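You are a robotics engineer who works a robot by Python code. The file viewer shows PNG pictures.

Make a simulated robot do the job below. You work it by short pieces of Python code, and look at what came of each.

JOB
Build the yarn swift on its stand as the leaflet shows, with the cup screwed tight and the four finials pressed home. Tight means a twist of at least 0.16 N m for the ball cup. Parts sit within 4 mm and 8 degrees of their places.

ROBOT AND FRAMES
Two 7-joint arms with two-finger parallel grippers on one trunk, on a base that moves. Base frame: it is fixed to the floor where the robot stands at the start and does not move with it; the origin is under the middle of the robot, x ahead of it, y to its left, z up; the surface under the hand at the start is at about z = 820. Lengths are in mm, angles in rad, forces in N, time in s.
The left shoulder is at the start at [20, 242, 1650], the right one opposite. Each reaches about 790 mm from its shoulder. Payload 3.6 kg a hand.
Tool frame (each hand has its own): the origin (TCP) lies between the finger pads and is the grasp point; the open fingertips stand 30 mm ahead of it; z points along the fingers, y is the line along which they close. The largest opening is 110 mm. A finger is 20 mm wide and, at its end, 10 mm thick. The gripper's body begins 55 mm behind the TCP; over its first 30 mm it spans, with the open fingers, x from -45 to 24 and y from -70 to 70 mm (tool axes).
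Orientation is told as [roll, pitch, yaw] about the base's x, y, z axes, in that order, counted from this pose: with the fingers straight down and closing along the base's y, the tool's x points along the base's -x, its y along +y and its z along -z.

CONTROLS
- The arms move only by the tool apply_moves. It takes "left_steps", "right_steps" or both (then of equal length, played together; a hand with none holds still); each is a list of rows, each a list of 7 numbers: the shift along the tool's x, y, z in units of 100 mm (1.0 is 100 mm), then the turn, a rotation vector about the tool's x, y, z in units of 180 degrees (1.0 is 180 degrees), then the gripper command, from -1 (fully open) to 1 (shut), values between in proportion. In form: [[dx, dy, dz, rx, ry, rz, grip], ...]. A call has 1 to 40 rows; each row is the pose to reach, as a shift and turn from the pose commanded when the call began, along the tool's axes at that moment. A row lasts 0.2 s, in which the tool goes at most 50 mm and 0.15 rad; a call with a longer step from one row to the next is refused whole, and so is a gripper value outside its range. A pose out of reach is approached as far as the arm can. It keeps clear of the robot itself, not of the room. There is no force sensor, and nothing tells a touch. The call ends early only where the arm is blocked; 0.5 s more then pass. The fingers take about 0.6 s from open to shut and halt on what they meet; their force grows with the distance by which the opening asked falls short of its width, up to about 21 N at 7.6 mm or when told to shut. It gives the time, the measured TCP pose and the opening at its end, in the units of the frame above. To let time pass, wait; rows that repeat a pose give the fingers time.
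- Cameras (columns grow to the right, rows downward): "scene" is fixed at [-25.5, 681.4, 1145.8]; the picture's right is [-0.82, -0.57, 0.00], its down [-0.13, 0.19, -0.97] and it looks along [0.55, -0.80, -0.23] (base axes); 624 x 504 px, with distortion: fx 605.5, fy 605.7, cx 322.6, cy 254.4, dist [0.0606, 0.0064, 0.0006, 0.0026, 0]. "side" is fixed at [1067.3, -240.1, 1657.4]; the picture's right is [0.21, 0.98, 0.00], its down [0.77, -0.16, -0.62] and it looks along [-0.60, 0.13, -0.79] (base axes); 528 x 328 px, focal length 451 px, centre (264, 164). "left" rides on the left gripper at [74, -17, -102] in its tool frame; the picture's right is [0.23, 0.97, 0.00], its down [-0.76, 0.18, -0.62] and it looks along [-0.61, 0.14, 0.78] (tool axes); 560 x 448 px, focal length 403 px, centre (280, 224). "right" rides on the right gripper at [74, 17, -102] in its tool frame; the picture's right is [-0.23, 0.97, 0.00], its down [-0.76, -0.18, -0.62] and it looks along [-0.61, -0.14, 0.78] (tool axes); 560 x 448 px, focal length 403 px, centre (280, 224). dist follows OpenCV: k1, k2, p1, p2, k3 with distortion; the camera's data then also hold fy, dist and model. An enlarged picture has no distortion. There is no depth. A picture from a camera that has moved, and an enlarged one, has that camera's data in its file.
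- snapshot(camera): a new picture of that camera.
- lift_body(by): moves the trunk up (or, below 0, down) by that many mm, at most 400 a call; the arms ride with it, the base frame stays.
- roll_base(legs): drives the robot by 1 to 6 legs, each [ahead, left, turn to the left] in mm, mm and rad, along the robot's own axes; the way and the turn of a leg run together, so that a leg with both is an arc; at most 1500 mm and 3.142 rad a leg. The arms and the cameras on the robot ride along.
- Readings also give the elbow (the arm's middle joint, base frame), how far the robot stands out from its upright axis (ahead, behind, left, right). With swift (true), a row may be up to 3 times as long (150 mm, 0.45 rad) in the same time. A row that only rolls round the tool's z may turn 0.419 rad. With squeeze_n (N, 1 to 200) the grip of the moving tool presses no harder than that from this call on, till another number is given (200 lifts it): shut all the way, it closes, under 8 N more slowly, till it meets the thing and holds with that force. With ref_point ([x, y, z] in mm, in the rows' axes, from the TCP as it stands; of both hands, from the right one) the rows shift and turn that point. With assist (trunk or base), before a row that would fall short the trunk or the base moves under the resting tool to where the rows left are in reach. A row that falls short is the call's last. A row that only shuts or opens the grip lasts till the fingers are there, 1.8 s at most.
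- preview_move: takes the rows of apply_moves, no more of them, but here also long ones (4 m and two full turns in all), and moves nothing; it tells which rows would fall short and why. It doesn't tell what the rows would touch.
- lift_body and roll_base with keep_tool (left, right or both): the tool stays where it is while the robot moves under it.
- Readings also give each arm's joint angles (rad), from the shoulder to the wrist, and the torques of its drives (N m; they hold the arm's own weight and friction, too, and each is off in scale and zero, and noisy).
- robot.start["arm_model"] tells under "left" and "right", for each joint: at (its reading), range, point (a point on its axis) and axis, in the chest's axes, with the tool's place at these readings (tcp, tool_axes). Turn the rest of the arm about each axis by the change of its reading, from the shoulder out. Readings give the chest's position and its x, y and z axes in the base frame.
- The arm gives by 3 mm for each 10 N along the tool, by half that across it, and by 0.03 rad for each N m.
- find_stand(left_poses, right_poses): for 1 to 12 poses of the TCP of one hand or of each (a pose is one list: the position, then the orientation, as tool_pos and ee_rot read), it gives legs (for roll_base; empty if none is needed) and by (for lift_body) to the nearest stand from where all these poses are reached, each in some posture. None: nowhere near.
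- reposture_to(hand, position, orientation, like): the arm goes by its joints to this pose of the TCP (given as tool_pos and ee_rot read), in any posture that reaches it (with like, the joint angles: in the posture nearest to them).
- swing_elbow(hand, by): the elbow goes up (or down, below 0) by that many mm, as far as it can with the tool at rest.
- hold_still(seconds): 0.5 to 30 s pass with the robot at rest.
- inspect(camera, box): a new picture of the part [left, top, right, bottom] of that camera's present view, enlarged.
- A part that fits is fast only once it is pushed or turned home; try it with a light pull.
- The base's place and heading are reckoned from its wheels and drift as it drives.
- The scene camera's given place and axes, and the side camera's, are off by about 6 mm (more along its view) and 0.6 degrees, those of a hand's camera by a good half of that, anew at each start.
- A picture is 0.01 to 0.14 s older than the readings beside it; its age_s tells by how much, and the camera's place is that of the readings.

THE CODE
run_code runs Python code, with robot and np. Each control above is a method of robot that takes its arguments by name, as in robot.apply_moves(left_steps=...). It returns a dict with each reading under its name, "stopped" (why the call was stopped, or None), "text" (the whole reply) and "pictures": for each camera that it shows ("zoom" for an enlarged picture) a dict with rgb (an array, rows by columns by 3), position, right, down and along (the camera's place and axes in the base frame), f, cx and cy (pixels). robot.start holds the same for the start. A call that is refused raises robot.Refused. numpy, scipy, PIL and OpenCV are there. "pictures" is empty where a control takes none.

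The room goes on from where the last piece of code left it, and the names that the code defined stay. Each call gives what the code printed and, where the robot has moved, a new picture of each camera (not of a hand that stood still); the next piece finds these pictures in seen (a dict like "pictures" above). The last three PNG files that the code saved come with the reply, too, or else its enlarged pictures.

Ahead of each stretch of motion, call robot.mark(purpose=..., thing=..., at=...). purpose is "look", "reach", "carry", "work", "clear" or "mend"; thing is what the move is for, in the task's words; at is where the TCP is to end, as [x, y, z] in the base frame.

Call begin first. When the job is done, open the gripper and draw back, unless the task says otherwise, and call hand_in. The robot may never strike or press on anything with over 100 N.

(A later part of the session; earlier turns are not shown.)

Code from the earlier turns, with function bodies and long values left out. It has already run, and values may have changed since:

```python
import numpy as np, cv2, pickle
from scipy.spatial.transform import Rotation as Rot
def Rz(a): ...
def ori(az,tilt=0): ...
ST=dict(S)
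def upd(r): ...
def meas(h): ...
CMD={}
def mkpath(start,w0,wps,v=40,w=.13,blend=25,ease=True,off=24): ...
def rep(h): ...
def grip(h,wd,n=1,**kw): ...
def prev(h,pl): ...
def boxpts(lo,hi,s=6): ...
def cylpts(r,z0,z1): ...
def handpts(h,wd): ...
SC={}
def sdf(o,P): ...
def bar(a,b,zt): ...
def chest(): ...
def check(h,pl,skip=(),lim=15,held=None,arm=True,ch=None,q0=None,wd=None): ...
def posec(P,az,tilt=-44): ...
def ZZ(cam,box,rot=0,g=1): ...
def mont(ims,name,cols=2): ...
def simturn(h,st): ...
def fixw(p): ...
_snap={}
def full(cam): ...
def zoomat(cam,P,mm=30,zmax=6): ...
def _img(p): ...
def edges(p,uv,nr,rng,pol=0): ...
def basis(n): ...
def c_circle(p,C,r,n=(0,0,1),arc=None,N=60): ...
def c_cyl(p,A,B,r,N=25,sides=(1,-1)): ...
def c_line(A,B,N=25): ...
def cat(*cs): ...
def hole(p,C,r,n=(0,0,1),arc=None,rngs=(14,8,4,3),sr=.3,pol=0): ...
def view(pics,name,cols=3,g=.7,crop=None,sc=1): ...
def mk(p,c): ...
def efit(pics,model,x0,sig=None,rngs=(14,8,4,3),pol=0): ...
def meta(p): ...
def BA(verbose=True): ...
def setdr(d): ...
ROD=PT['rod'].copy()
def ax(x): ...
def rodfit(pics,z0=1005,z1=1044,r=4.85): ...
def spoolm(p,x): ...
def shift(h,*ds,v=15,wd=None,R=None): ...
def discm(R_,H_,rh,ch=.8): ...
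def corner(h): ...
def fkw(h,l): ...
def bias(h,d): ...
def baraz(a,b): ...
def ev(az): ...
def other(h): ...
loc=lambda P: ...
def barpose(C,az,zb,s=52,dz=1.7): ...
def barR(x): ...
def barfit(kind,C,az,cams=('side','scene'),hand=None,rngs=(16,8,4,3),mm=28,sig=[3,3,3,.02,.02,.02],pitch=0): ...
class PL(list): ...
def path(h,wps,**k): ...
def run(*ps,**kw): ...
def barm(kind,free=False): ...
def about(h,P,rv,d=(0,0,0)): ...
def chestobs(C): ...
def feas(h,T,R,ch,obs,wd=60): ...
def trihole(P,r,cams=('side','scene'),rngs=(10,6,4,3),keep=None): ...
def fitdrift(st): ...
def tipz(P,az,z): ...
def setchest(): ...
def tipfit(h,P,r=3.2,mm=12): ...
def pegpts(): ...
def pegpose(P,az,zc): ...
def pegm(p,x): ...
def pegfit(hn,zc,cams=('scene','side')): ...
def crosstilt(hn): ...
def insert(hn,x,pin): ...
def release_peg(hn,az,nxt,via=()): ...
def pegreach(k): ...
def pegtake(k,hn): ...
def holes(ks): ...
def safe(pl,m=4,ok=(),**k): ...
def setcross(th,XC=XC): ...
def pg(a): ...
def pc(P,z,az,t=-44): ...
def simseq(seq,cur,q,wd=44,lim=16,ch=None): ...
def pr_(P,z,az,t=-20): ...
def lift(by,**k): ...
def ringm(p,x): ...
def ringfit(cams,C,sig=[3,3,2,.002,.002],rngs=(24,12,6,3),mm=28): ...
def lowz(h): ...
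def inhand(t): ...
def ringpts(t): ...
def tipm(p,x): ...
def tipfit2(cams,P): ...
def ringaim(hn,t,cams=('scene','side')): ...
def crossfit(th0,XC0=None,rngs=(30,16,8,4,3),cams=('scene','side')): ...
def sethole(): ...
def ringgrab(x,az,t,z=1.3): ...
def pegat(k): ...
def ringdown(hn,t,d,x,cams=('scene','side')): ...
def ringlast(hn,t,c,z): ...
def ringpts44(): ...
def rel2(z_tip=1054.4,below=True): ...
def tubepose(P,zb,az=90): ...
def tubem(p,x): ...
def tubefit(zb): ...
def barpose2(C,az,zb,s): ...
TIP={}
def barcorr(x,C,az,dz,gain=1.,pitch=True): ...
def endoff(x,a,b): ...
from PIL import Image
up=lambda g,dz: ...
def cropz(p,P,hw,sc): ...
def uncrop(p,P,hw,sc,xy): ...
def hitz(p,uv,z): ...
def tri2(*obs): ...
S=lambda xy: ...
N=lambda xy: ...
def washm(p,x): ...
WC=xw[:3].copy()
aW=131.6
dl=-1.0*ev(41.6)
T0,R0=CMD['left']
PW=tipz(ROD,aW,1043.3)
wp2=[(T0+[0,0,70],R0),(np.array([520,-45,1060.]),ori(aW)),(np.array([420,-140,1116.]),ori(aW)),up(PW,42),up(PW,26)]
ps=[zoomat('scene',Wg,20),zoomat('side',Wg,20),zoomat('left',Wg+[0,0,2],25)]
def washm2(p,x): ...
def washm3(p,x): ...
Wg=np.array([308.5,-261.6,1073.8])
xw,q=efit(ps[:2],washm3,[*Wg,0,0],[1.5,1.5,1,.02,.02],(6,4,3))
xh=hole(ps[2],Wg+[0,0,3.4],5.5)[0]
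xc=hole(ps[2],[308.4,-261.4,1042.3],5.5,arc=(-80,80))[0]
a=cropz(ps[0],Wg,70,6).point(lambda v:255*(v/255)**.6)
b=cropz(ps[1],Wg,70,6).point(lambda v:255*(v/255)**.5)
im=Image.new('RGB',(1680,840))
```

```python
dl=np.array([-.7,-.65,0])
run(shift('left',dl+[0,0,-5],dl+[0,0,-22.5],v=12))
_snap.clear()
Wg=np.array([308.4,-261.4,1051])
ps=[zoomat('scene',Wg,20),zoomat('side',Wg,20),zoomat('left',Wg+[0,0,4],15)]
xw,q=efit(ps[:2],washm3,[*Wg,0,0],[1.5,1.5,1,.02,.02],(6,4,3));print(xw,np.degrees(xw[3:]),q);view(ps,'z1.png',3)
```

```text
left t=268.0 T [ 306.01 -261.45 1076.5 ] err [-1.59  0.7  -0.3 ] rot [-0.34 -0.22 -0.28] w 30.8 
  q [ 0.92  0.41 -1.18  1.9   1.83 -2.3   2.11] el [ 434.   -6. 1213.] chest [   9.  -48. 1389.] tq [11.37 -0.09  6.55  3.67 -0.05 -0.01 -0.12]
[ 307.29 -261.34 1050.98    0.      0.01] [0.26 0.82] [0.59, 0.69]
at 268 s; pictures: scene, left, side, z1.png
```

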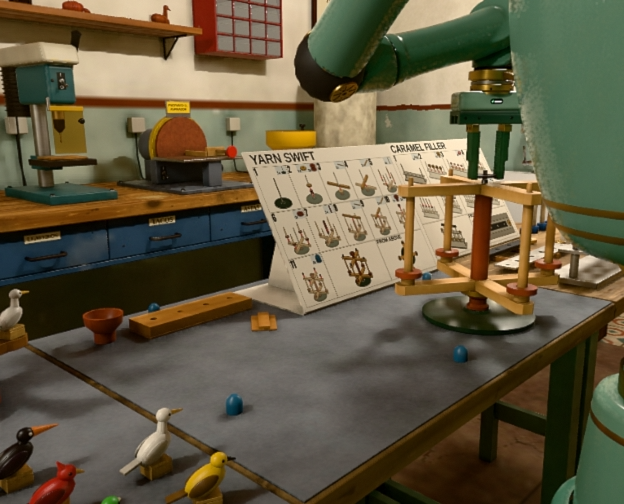

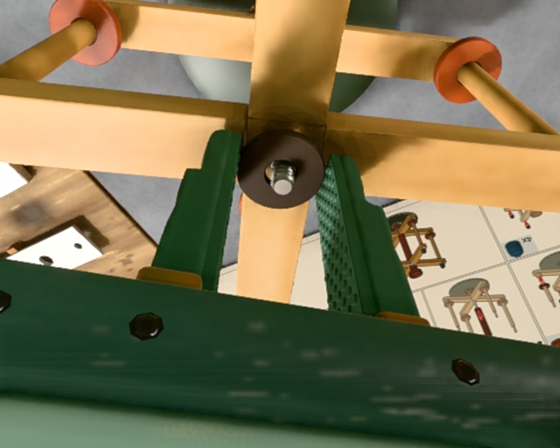

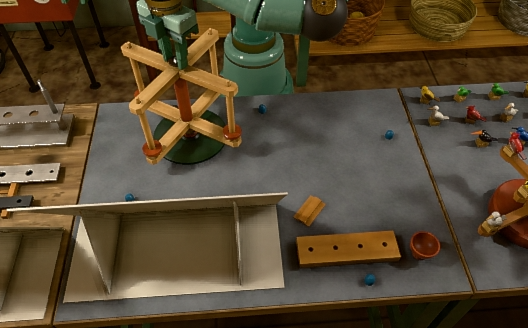

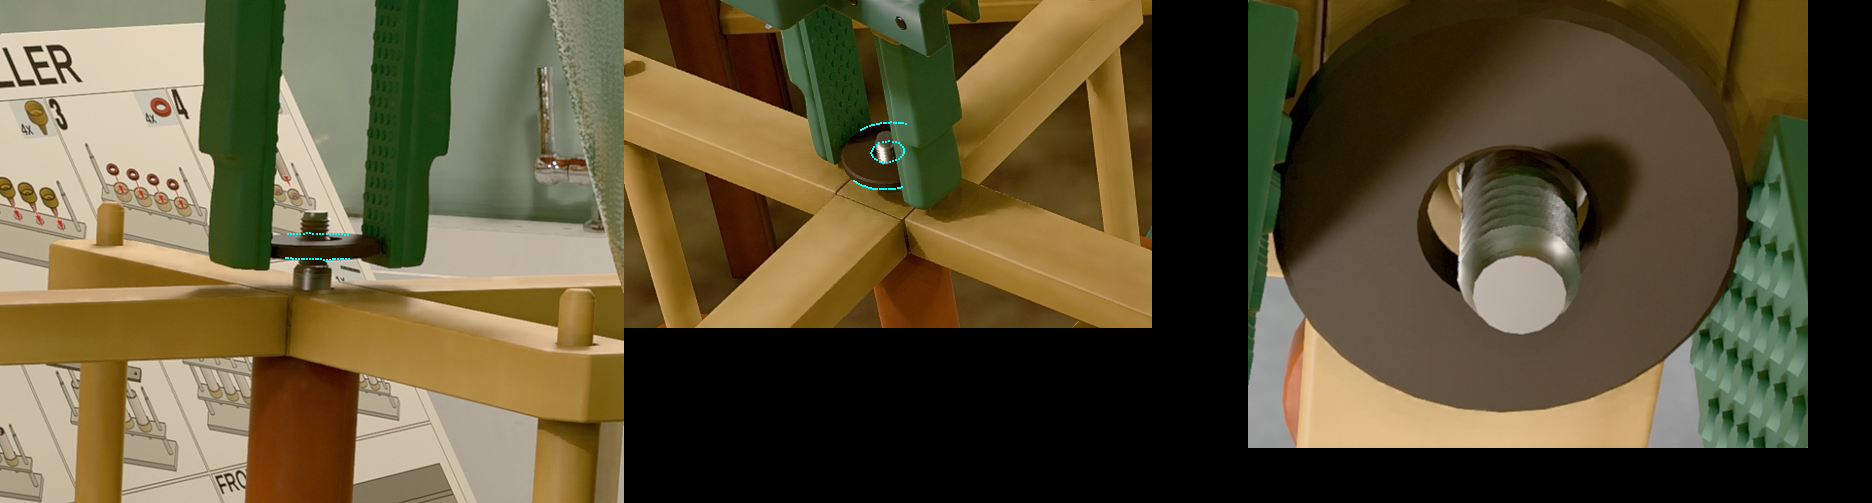

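```python
dl=np.array([.95,0,0])
T,R=CMD['left']
run(left=[(T+dl+[0,0,-.8],R,0),(T+dl+[0,0,-2],R,0),(T+dl+[0,0,-3.8],R,0),(T+dl+[0,0,-5.1],R,0)])
_snap.clear()
Wg=np.array([308.4,-261.4,1046])
ps=[zoomat('scene',Wg,20),zoomat('side',Wg,20),zoomat('left',Wg+[0,0,4],15)]
xw,q=efit(ps[:2],washm3,[*Wg,0,0],[1.5,1.5,1,.02,.02],(6,4,3));print(xw,np.degrees(xw[3:]),q);view(ps,'z1.png',3)
```

```text
left t=269.2 T [ 307.7  -261.01 1072.6 ] err [-0.85  1.14  0.9 ] rot [-0.33 -0.14 -0.11] w 30.8 
  q [ 0.9   0.41 -1.18  1.89  1.81 -2.29  2.09] el [ 430.   -5. 1208.] chest [   9.  -48. 1389.] tq [11.27 -0.17  6.51  3.99 -0.06  0.01 -0.19]
[ 308.18 -260.93 1045.58    0.      0.02] [0.17 0.88] [0.64, 0.57]
at 269 s; pictures: scene, left, side, z1.png
```

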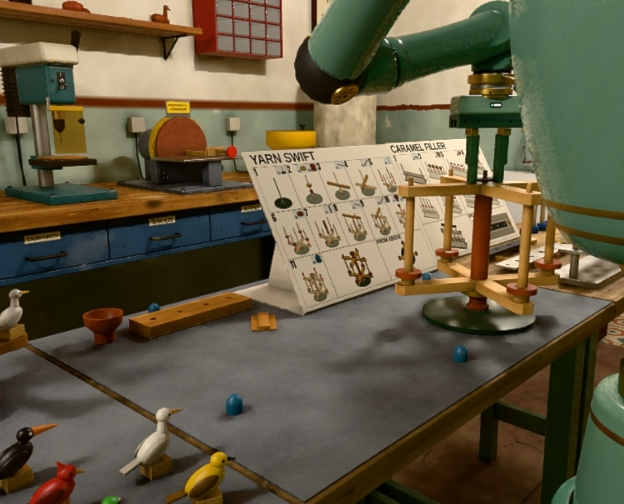

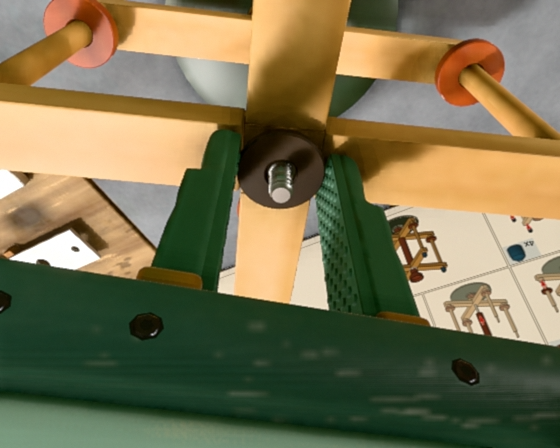

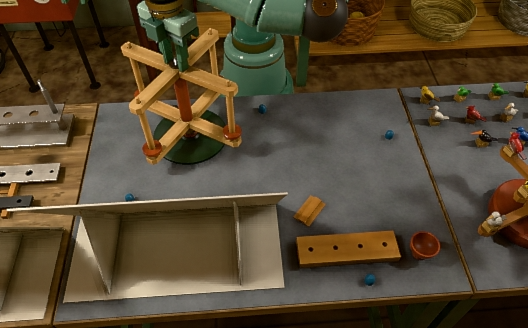

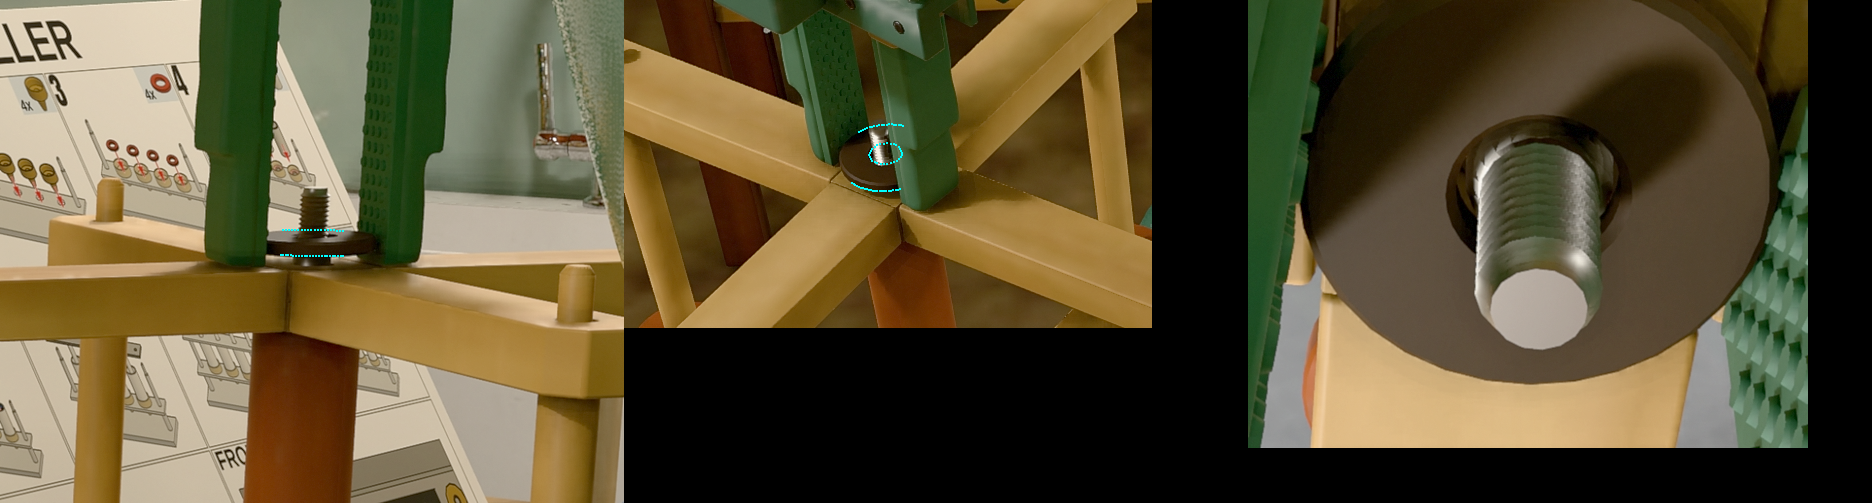

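```python
am=robot.start['arm_model']['left'];print(type(am),am.keys() if hasattr(am,'keys') else None)
for k,v in am.items():
    print(k,v)
print(ST['left_joint angles'],ST['chest position'],ST['trunk travel left (down, up)'],ST['chest axes'])
_snap.clear()
Cc=np.array([723.7,156.5,840])
ps=[zoomat('scene',Cc,30),zoomat('side',Cc,30)]
a=cropz(ps[0],Cc,140,3).point(lambda v:255*(v/255)**.6);b=cropz(ps[1],Cc,140,3).point(lambda v:255*(v/255)**.6)
im=Image.new('RGB',(1680,840));im.paste(a,(0,0));im.paste(b,(840,0));im.save('z1.png')
print([np.linalg.norm(p['position']-Cc)/p['f'] for p in ps])
```

```text
<class 'dict'> dict_keys(['at', 'range', 'point', 'axis', 'slides', 'tcp', 'tool_axes'])
at [0.33615, -0.13596, -0.41242, 1.12905, 0.57823, -1.80066, 0.99431]
range [[-1.15192, 2.96706], [-0.40143, 2.56563], [-2.56563, 2.56563], [0.03491, 2.51327], [-2.86234, 2.86234], [-2.86234, 2.86234], [-3.00197, 3.00197]]
point [[19.5, 173.8, 0.2], [19.5, 241.8, 0.2], [50.2, 229.1, -87.3], [146.3, 187.9, -281.2], [227.8, 150.9, -317.7], [405.1, 69.2, -333.3], [405.1, 69.2, -388.3]]
axis [[0.0, -1.0, 0.0001], [0.9439, 0.0, 0.3302], [-0.3271, 0.1356, 0.9352], [-0.4194, -0.9077, -0.0151], [-0.9054, 0.417, 0.08], [-0.7256, -0.4719, 0.5008], [0.0008, 0.0002, 1.0]]
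slides [False, False, False, False, False, False, False]
tcp [405.0, 69.2, -523.3]
tool_axes [[-1.0, 0.0, 0.0008], [0.0, 1.0, -0.0002], [-0.0008, -0.0002, -1.0]]
[0.901, 0.405, -1.175, 1.892, 1.808, -2.288, 2.091] [9.0, -47.7, 1388.8] [-503.0, 260.0] [[0.6622, -0.7488, -0.0271], [0.7491, 0.6625, 0.0002], [0.0179, -0.0204, 0.9996]]
[np.float64(0.2645296595804315), np.float64(0.35833880585131656)]
at 269 s; pictures: z1.png
```

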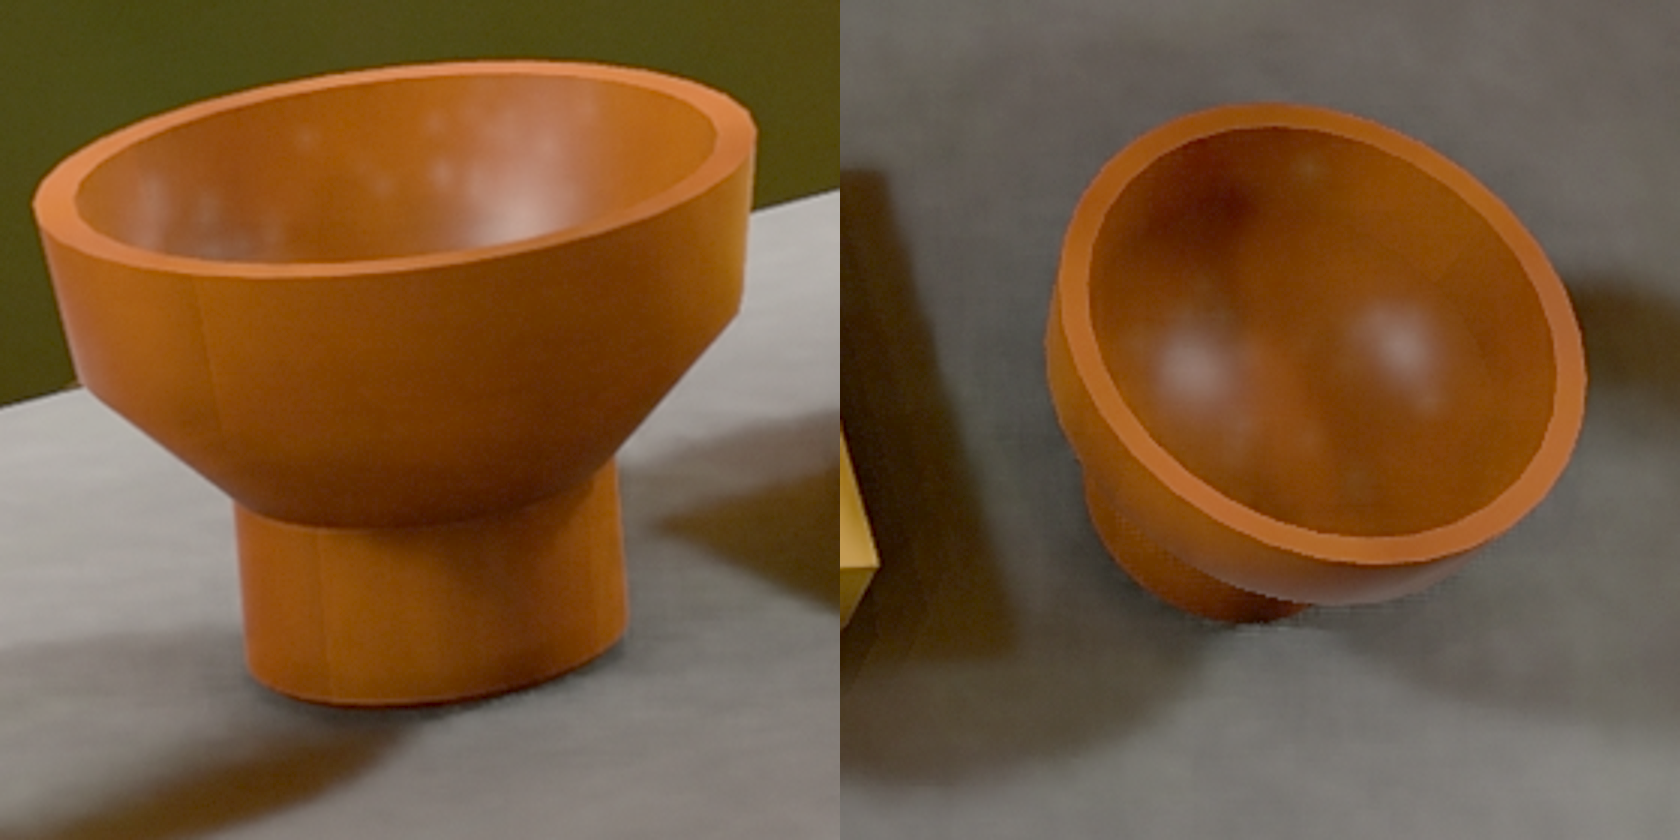

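```python
C_,H_=chest();print(C_,H_)
SC['washer']=('cyl',ROD,16,1042,1046.4)
CUP=np.array([723.7,156.5,861.5])
def sc_chest(C):
    SC['chest']=('cyl',C,170,C[2]-340,C[2]-60);SC['chest2']=('cyl',C,135,C[2]-400,C[2]-340);SC['col']=('cyl',C,100,500,C[2]-400)
for dz in(-60,-95):
  for azc in (160,):
    print('==== dz',dz,azc)
    ch=(C_+[0,0,dz],H_);sc_chest(ch[0])
    GC=tipz(CUP,azc,849.5);PC=tipz(ROD,165,1061.9+29.4)
    start=(np.array([520,20,1060.]),ori(140))
    seq=[('to cup',[up(GC,80),GC],{'skip':('cup',),'wd':76}),
         ('carry',[up(GC,90),(np.array([520,20,1120.]),ori(160)),up(PC,30),PC],{'skip':('cup',),'wd':56})]
    cur,q=simseq(seq,start,np.array([.5,1.0,-.7,1.6,1.5,-1.6,.9]),ch=ch,lim=25)
    print(q)
    for k in 'ABCD':
        print(k,end=' ');P=tipz(TIP[k],90,1047);c2,q2=simseq([('tip',[up(P,60),P],{'wd':19,'skip':('pg0','pg1','pg2','pg3','U2','D2')})],(PC[0],ori(90)),q-np.array([0,0,0,0,0,0,1.3]),ch=ch,lim=25)
setchest()
```

```text
[   8.58  -47.57 1388.8 ] [[ 0.68  0.74  0.02]
 [-0.74  0.68 -0.02]
 [-0.03  0.    1.  ]]
==== dz -60 160
to cup left 10 rows; fing-rack 9@9
  qmin [ 0.3   1.03 -0.66  0.65  1.7  -1.54  0.31] qmax [ 0.54  1.6  -0.61  2.08  1.91 -1.39  1.13]
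carry left 20 rows; 
  qmin [ 0.28  0.41 -1.18  0.77  1.74 -2.51  0.39] qmax [ 1.25  1.69 -0.31  2.28  2.41 -1.44  2.98]
[ 1.19  0.41 -1.17  1.97  2.26 -2.47  2.97]
A tip left 6 rows; cam-chest 1@4; body-chest 9@4; fore-chest 19@5
  qmin [ 1.1   0.39 -1.38  2.05  2.13 -2.46  1.72] qmax [ 1.29  0.43 -1.19  2.37  2.33 -2.35  2.06]
B tip left 6 rows; upper-chest 25@5
  qmin [ 1.08  0.01 -1.21  1.59  1.99 -2.48  1.6 ] qmax [ 1.26  0.35 -1.18  1.93  2.26 -2.46  1.7 ]
C tip left 6 rows; 
  qmin [ 1.02  0.2  -1.14  1.42  1.9  -2.6   1.16] qmax [ 1.2   0.4  -0.87  1.9   2.26 -2.5   1.6 ]
D tip left 6 rows; 
  qmin [ 0.87  0.48 -1.15  2.02  2.14 -2.48  1.37] qmax [ 1.18  0.8  -0.92  2.18  2.35 -2.47  1.64]
==== dz -95 160
to cup left 10 rows; fing-rack 9@9
  qmin [ 0.37  1.14 -0.68  0.83  1.78 -1.62  0.43] qmax [ 0.5   1.65 -0.6   2.11  1.99 -1.45  1.16]
carry left 20 rows; 
  qmin [ 0.36  0.43 -1.21  0.91  1.82 -2.56  0.48] qmax [ 1.38  1.72 -0.31  2.27  2.57 -1.49  2.98]
[ 1.32  0.43 -1.21  1.97  2.36 -2.43  2.97]
A tip left 6 rows; cam-chest 1@4; body-chest 9@4
  qmin [ 1.26  0.39 -1.38  2.04  2.23 -2.41  1.72] qmax [ 1.43  0.44 -1.23  2.37  2.43 -2.27  2.04]
B tip left 6 rows; 
  qmin [ 1.22  0.03 -1.24  1.61  2.11 -2.43  1.63] qmax [ 1.39  0.36 -1.22  1.93  2.36 -2.41  1.7 ]
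C tip left 6 rows; 
  qmin [ 1.15  0.24 -1.18  1.44  2.05 -2.57  1.22] qmax [ 1.33  0.41 -0.96  1.9   2.36 -2.45  1.61]
D tip left 6 rows; 
  qmin [ 1.04  0.49 -1.19  2.02  2.26 -2.45  1.41] qmax [ 1.32  0.82 -1.01  2.18  2.45 -2.43  1.65]
at 269 s; pictures: none, as the robot has not moved
```

```python
T0,R0=CMD['left']
GC=tipz(CUP,160,849.5)
wp=[(T0+[0,0,45],R0,52),(np.array([420,-130,1122.]),ori(140),70),(np.array([620,70,1070.]),ori(155),76),(*up(GC,95+32),76)]
pl=mkpath(CMD['left'],44,wp,blend=30)
check('left',pl,skip=('D2','U2','tube','rod','washer','table'),lim=30)
robot.mark(purpose='clear',thing='dark washer',at=list(map(float,T0+[0,0,45])))
grip('left',42)
robot.mark(purpose='reach',thing='ball cup',at=list(map(float,GC[0])))
run(path('left',wp,blend=30))
lift(-95)
print(CMD['left'][0]-up(GC,32)[0],np.degrees(Rot.from_matrix(CMD['left'][1]@GC[1].T).as_rotvec()))
_snap.clear()
Wg=np.array([308.4,-261.4,1042.4])
ps=[zoomat('scene',Wg,20),zoomat('side',Wg,20),zoomat('left',CUP,45)]
xw,q=efit(ps[:2],washm3,[*Wg,0,0],[1.5,1.5,1,.02,.02],(6,4,3));print(xw,np.degrees(xw[3:]),q);view(ps,'z1.png',3)
```

```text
left 18 rows; 
  qmin [ 0.29  0.41 -1.19  0.95  1.81 -2.33  0.51] qmax [ 1.02  1.47 -0.57  2.18  2.01 -1.47  2.2 ]
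left t=269.8 T [ 308.23 -262.3  1072.7 ] err [-0.32 -0.15  1.  ] rot [-0.33 -0.14 -0.11] w 42.0 
  q [ 0.9   0.41 -1.18  1.89  1.81 -2.29  2.09] el [ 431.   -1. 1206.] chest [   9.  -48. 1389.] tq [11.89 -0.55  6.84  3.63 -0.01 -0.01 -0.19]
left t=274.0 T [ 724.26  156.87 1007.4 ] err [0.56 0.37 0.9 ] rot [-0.32  0.12 -0.03] w 75.0 
  q [ 0.47  1.2  -0.59  0.93  1.82 -1.53  0.49] el [ 460.  239. 1288.] chest [   8.  -47. 1390.] tq [ 6.58 14.35  5.9   1.31 -0.07  0.06 -0.15]
left t=275.7 T [723.09 155.25 912.  ] err [0. 0. 0.] rot [0. 0. 0.] w 75.0 
  q [ 0.36  1.23 -0.44  1.01  1.81 -1.53  0.52] el [ 462.  245. 1188.] chest [  18.  -58. 1294.] tq [ 6.94 14.48  6.36  1.06 -0.05  0.08 -0.2 ]
[-0.61 -1.25  0.5 ] [-0.34  0.06 -0.03]
[ 308.23 -261.1  1042.1    -0.01    0.01] [-0.29  0.44] [0.84, 0.7]
at 276 s; pictures: scene, right, left, side, z1.png
```

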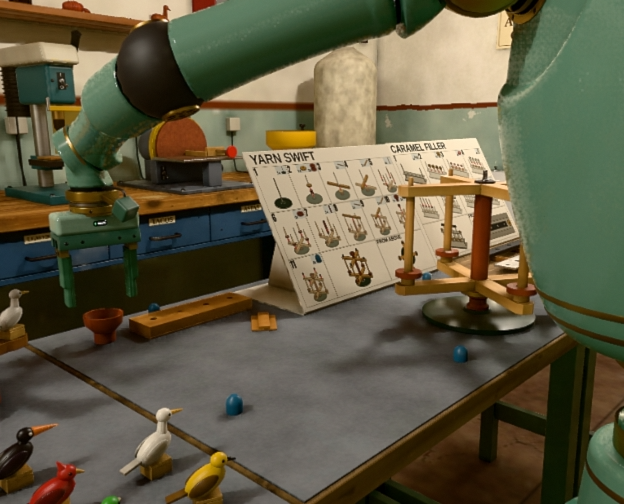

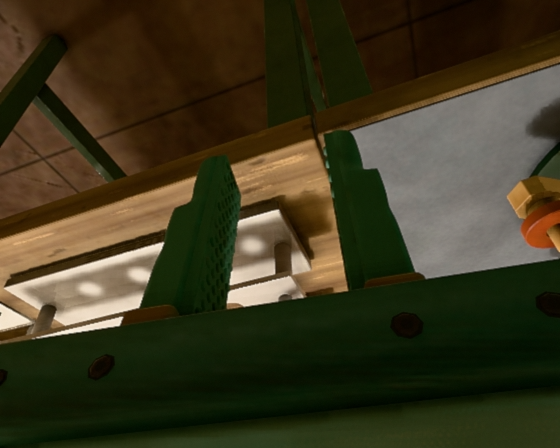

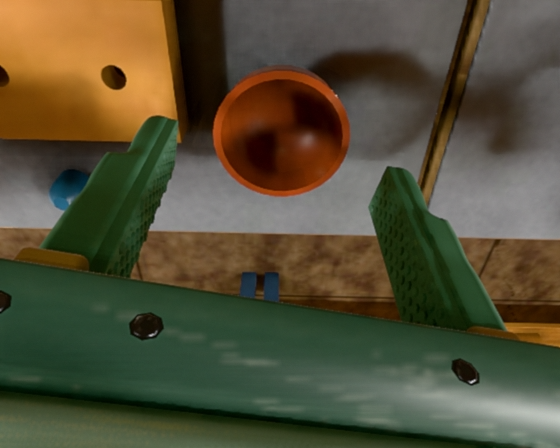

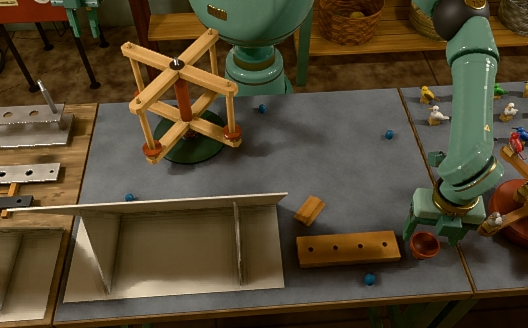

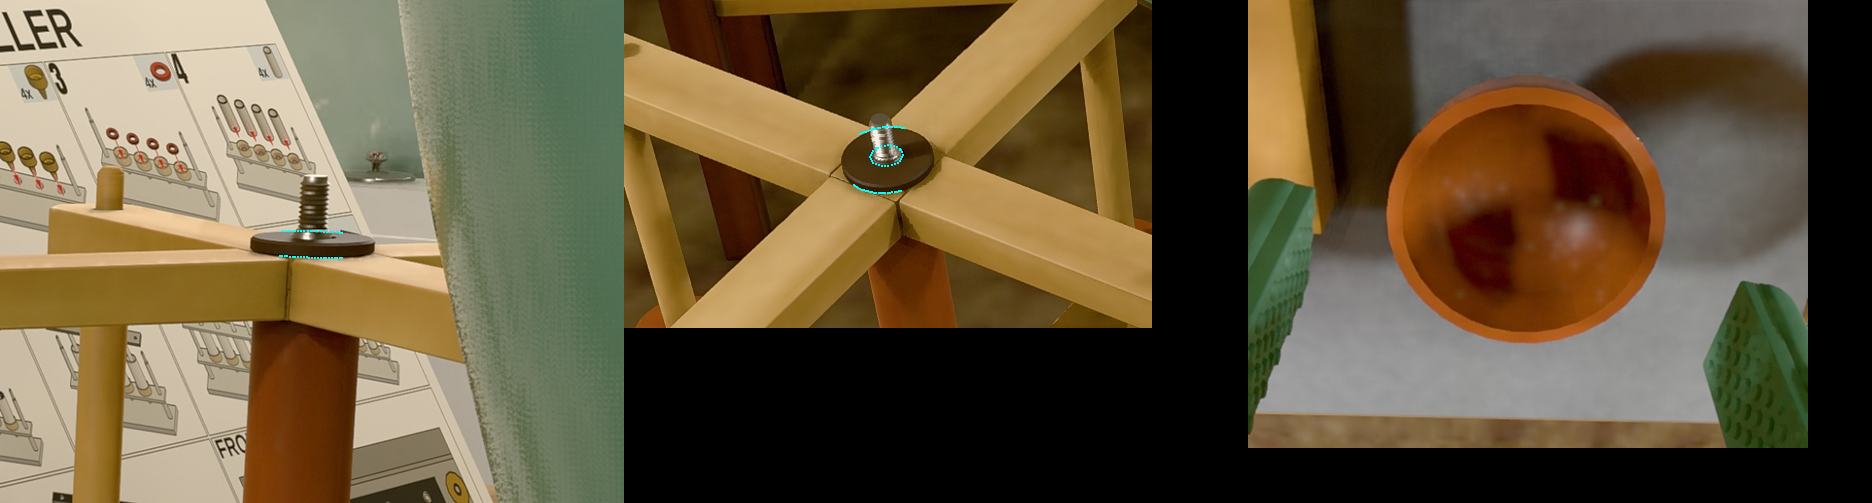

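```python
def cupfree(p,x):
    B=x[:3];n=ax(x);H,ro,ri,rn=x[5:9];low=(p['position'][2]-x[2])/np.linalg.norm(p['position']-x[:3])<.45
    cs=[c_circle(p,B+n*H,ro,n,None,60),c_circle(p,B+n*H,ri,n,None,60)]
    if low: cs+=[c_cyl(p,B+n*2,B+n*12,rn,12),c_circle(p,B+n*.4,rn-.1,n,(-55,55),20)]
    return cat(*cs)
_snap.clear()
ps=[zoomat('scene',Cc,30),zoomat('side',Cc,30),zoomat('left',CUP,36)]
xc,q=efit(ps[:2],cupfree,[723.7,156.5,820.2,0,0,41.4,28,25,15],[2,2,1,.002,.002,1,.5,.5,.5],(8,5,3,3));print(xc,q)
CG=xc[5:9].copy()
def rimm(p,x): return cat(c_circle(p,x[:3],CG[1],ax(x),None,70),c_circle(p,x[:3],CG[2],ax(x),None,70))
xr,q=efit(ps[2:],rimm,[*xc[:2],xc[2]+CG[0],0,0],[3,3,3,.002,.002],(10,6,4,3));print(xr,q)
T,R=meas('left');print('rim in tool',(xr[:3]-T)@R,'fixed-cam rim in tool',(np.r_[xc[:2],xc[2]+CG[0]]-T)@R)
view(ps,'z1.png',3)
```

```text
[723.83 156.58 820.11   0.     0.    41.95  27.88  24.83  14.78] [0.91, 0.99]
[724.51 156.16 862.09  -0.    -0.  ] [0.99]
rim in tool [-0.97  1.64 49.91] fixed-cam rim in tool [-0.19  1.8  49.93]
at 276 s; pictures: z1.png
```

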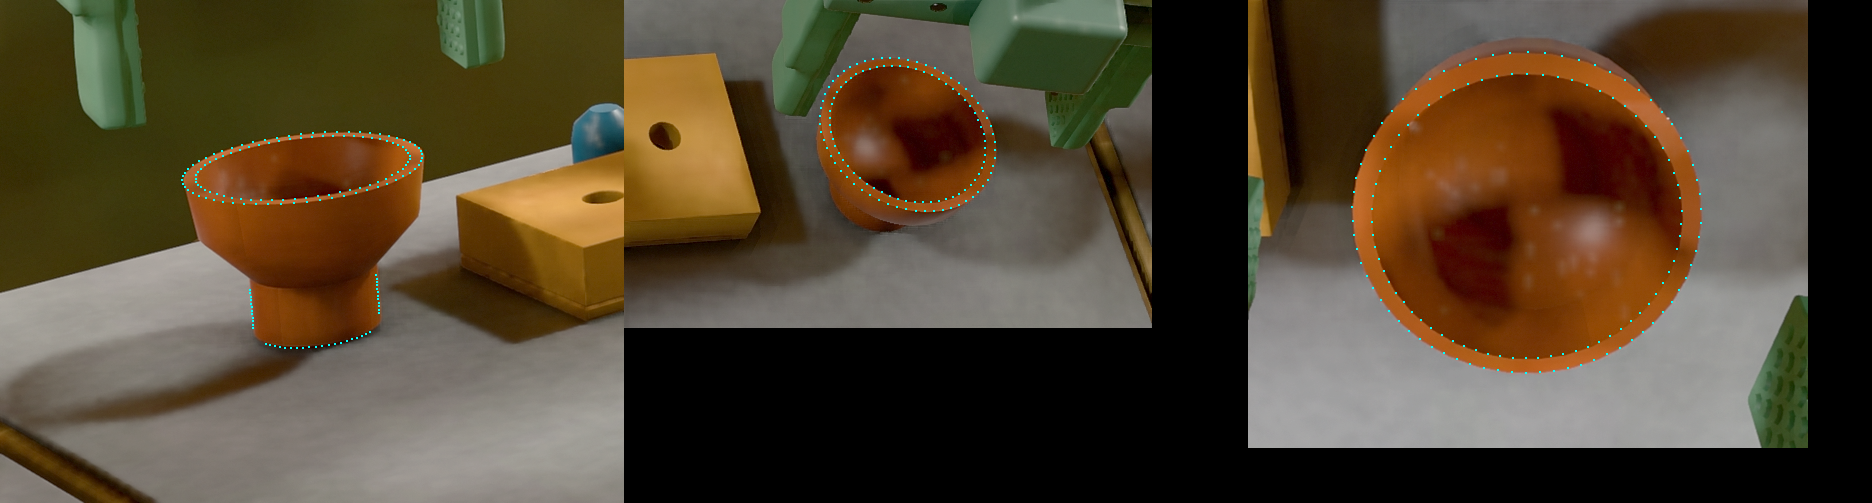

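```python
T,R=CMD['left'];tg=T+R@np.array([-.8,1.65,33.9])
run(path('left',[(np.r_[tg[:2],tg[2]+16],ori(160),76),(tg,ori(160),70)],v=18,blend=4))
def rimtool(z=16,show=False):
    _snap.clear();T,R=meas('left');P=T+R@[0,0,z];p=zoomat('left',P,36)
    xr,q=efit([p],rimm,[*P,0,0],[3,3,3,.03,.03],(14,8,4,3));o=(xr[:3]-T)@R;n=ax(xr)@R
    print('rim in tool',o,'tilt vs tool',np.degrees(n[:2]),q);return o,n,p
o,n,p=rimtool();view([p],'z1.png',1)
```

```text
left t=276.9 T [725.44 157.8  877.8 ] err [ 1.07  1.48 -0.29] rot [-0.17 -0.12 -0.14] w 70.3 
  q [ 0.4   1.14 -0.46  0.9   1.73 -1.48  0.44] el [ 465.  226. 1167.] chest [  19.  -59. 1293.] tq [ 6.2  14.96  5.97  1.57 -0.04  0.05 -0.11]
rim in tool [ 0.62 -1.04 15.38] tilt vs tool [-0.08 -0.25] [0.97]
at 277 s; pictures: scene, left, side, z1.png
```

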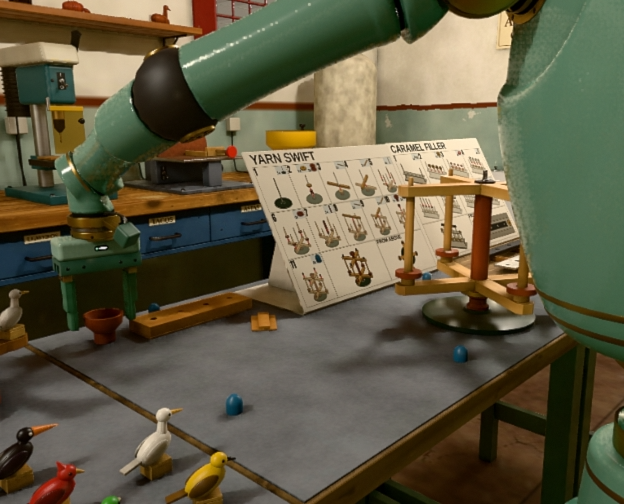

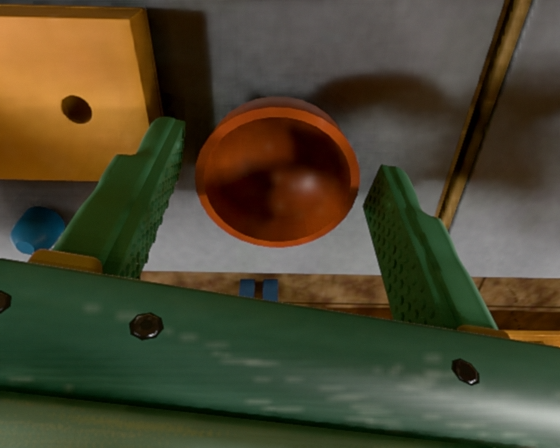

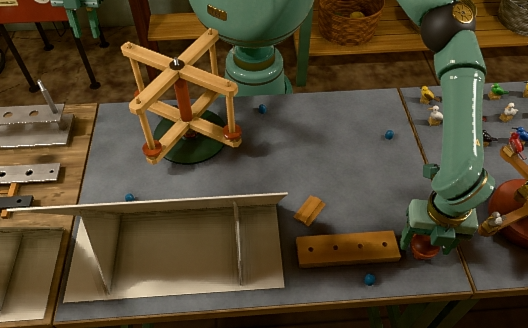

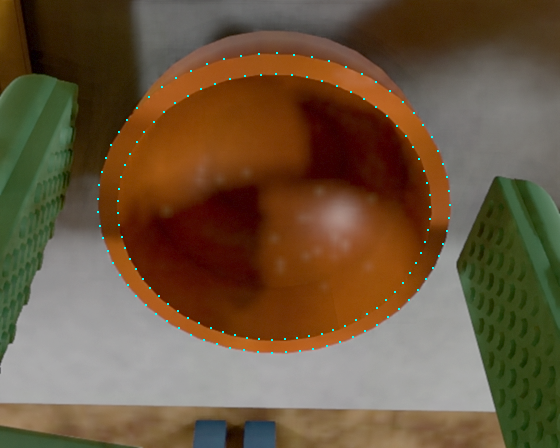

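```python
T,R=CMD['left'];tg=T+R@np.array([.55,-.9,0])
run(left=[(tg,R,63),(tg,R,0)])
o,n,p=rimtool();view([p],'z1.png',1)
```

```text
left t=278.3 T [724.95 157.49 878.2 ] err [1.4  1.82 0.11] rot [-0.07 -0.03 -0.14] w 53.0 
  q [ 0.39  1.14 -0.46  0.9   1.73 -1.48  0.44] el [ 465.  226. 1167.] chest [  19.  -58. 1293.] tq [ 6.71 13.93  5.85  1.59  0.17  0.09 -0.19]
rim in tool [ 1.08  0.07 15.53] tilt vs tool [-0.15 -0.21] [0.94]
at 278 s; pictures: scene, left, side, z1.png
```

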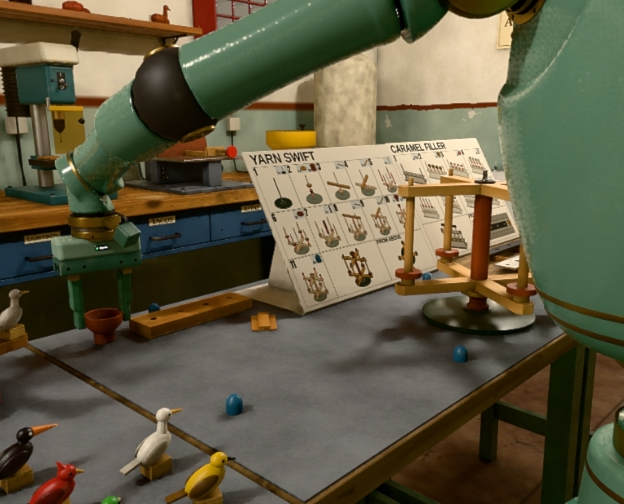

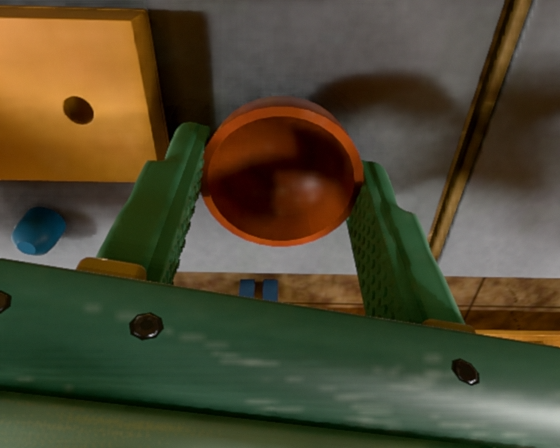

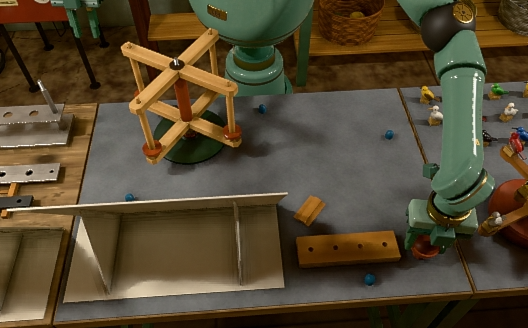

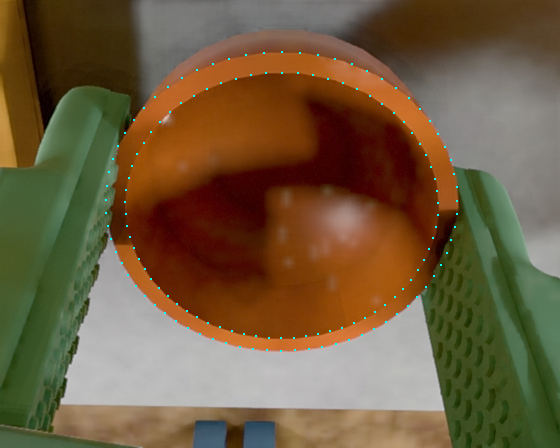

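```python
T0,R0=CMD['left']
CO=np.array([1.05,0.05,57.5])   # cup bottom centre in tool axes
def cuppose(zb,az,C=None):
    R=ori(az);C=np.array([308.35,-261.4]) if C is None else C;return np.r_[C[:2],zb]-R@CO,R
HCUP=np.array([[1+r*np.cos(a),r*np.sin(a),z] for r,z in((15,57.5),(28,16),(26,30)) for a in np.linspace(0,6.28,13)])
wp=[(T0+[0,0,90],R0),(np.array([560,20,1110.]),ori(158)),(np.array([420,-140,1150.]),ori(157)),cuppose(1090,157),cuppose(1072,157)]
SC.pop('cup',None)
pl=path('left',wp,blend=28)
q=check('left',pl,held=HCUP,wd=53,skip=('table',),lim=25)
prev('left',pl)
```

```text
left 20 rows; ik-reach -42@19; held-rod 14@19; fing-rack 16@0; held-rack 23@0
  qmin [-1.12  1.2  -0.45  0.99  1.78 -1.59  0.51] qmax [ 0.37  2.55  1.24  2.24  2.38 -1.14  2.36]
at 278 s; pictures: scene, side
```

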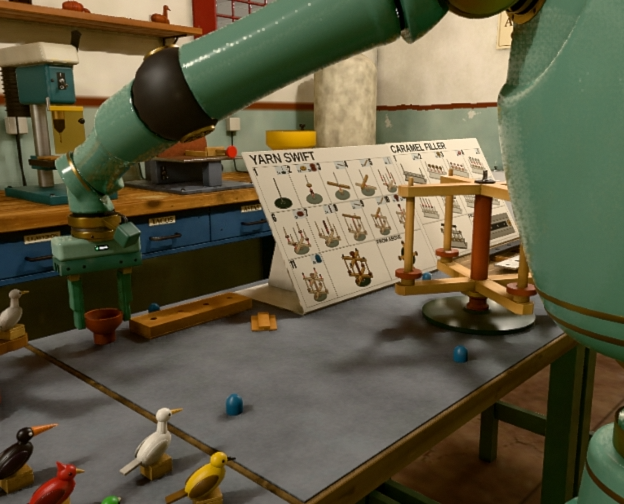

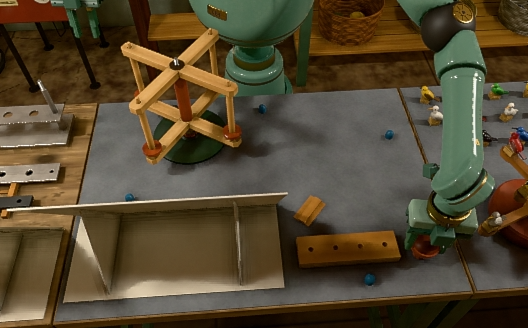

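```python
r=prev('left',pl);print(r if not isinstance(r,dict) else r.get('text'))
def simq(pl,q0=None,ch=None):
    out=[];q=np.array(ST['left_joint angles']) if q0 is None else q0
    for i in range(len(pl)):
        pass
import io,contextlib
def trace(pl,**k):
    for n in range(2,len(pl)+1,2):
        with contextlib.redirect_stdout(io.StringIO()): q=check('left',pl[:n],**k)
        print(n,np.round(pl[n-1][0]),q)
trace(list(pl))
for wpx in ([(T0+[0,0,60],R0),(np.array([560,-20,1020.]),ori(158)),(np.array([470,-130,1140.]),ori(157)),cuppose(1090,157),cuppose(1072,157)],):
    pl2=path('left',wpx,blend=28);check('left',pl2,held=HCUP,wd=53,skip=('table',),lim=25);trace(list(pl2))
```

```text
every row is in reach
2 [723. 156. 938.] [ 0.34  1.29 -0.43  1.09  1.86 -1.57  0.58]
4 [691. 129. 996.] [ 0.19  1.52 -0.4   1.41  2.01 -1.52  0.77]
6 [ 642.   88. 1039.] [ 0.13  1.72 -0.42  1.72  2.09 -1.42  0.95]
8 [ 593.   47. 1082.] [ 0.13  1.83 -0.34  1.95  2.14 -1.45  1.17]
10 [ 543.    0. 1115.] [-0.03  1.88 -0.06  2.12  2.2  -1.52  1.41]
12 [ 493.  -57. 1129.] [-0.33  2.06  0.27  2.22  2.24 -1.39  1.58]
14 [ 443. -114. 1143.] [-0.48  2.3   0.48  2.24  2.31 -1.25  1.71]
16 [ 392. -171. 1149.] [-0.58  2.54  0.64  2.21  2.38 -1.14  1.83]
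18 [ 340. -228. 1148.] [-0.83  2.55  0.97  2.11  2.36 -1.3   2.12]
20 [ 309. -262. 1130.] [-1.12  2.55  1.24  2.04  2.26 -1.52  2.36]
left 19 rows; held-rod 14@18; fing-rack 16@0; held-rack 23@0
  qmin [ 0.21  0.44 -1.22  0.99  1.78 -2.49  0.51] qmax [ 1.44  1.46 -0.42  2.14  2.51 -1.51  2.88]
2 [718. 150. 937.] [ 0.31  1.3  -0.43  1.13  1.86 -1.56  0.61]
4 [668.  96. 966.] [ 0.21  1.44 -0.43  1.5   1.9  -1.51  0.89]
6 [618.  42. 991.] [ 0.25  1.46 -0.44  1.77  1.88 -1.61  1.19]
8 [ 567.  -13. 1017.] [ 0.4   1.35 -0.47  1.97  1.92 -1.86  1.52]
10 [ 527.  -61. 1064.] [ 0.68  1.23 -0.59  2.08  2.12 -2.18  1.89]
12 [ 489. -107. 1115.] [ 1.03  1.1  -0.79  2.13  2.38 -2.43  2.26]
14 [ 438. -157. 1142.] [ 1.27  0.93 -0.99  2.14  2.51 -2.49  2.55]
16 [ 377. -206. 1144.] [ 1.38  0.7  -1.12  2.12  2.5  -2.46  2.75]
18 [ 316. -256. 1144.] [ 1.44  0.46 -1.21  2.03  2.45 -2.42  2.88]
at 278 s; pictures: scene, side
```

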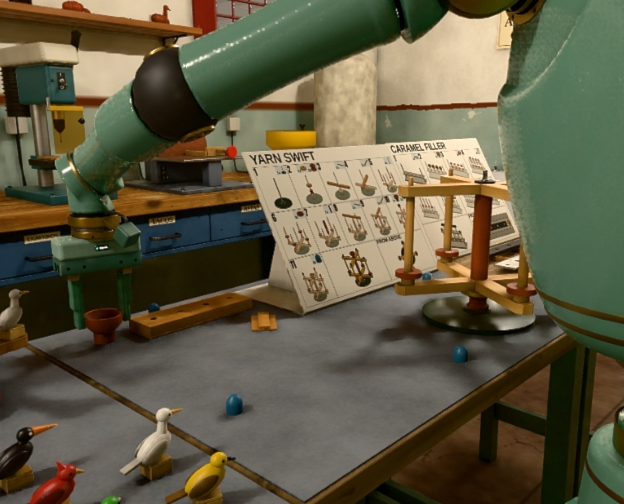

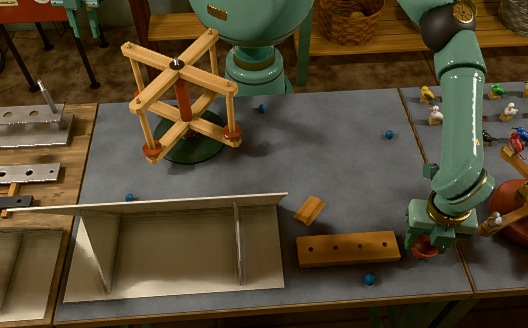

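```python
wp=[(T0+[0,0,55],R0),(np.array([545,-15,1000.]),ori(157)),(np.array([455,-125,1140.]),ori(156)),cuppose(1088,155),cuppose(1072,155)]
pl=path('left',wp,blend=28);safe(pl,m=12,held=HCUP,wd=53,skip=('table',),lim=30);print(prev('left',pl))
robot.mark(purpose='carry',thing='ball cup',at=list(map(float,cuppose(1058,155)[0])))
run(pl)
def cupm(p,x):
    return cupfree(p,np.r_[x[:5],CG])
def cupfit(B,sig=[2,2,2,.02,.02],rngs=(12,7,4,3)):
    _snap.clear();ps=[zoomat('scene',np.array(B)+[0,0,15],30),zoomat('side',np.array(B)+[0,0,15],30)]
    x,q=efit(ps,cupm,[*B,0,0],sig,rngs);print('cup',x[:3],np.degrees(x[3:]),q);return x,ps
xc,ps=cupfit([308.35,-261.4,1072])
o,n,p=rimtool();view(ps+[p],'z1.png',3)
```

```text
left 19 rows; held-rod 14@18; fing-rack 16@0; held-rack 23@0; held-washer 26@18; held-D2 30@18
  qmin [ 0.17  0.43 -1.2   0.99  1.78 -2.49  0.51] qmax [ 1.42  1.48 -0.43  2.19  2.52 -1.47  2.86]
every row is in reach
left t=282.6 T [ 307.9  -261.01 1125.2 ] err [-1.38  0.88 -4.3 ] rot [ 0.11 -0.43 -0.07] w 53.0 
  q [ 1.52  0.47 -1.38  2.03  2.3  -2.18  2.7 ] el [ 489.  -43. 1265.] chest [  18.  -58. 1296.] tq [12.21  0.24  8.    0.57 -0.05  0.07 -0.22]
cup [ 307.75 -260.25 1068.58] [-0.   -1.46] [0.42, 0.43]
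rim in tool [ 1.33 -0.45 14.53] tilt vs tool [-0.28 -0.08] [0.9]
at 283 s; pictures: scene, left, side, z1.png
```

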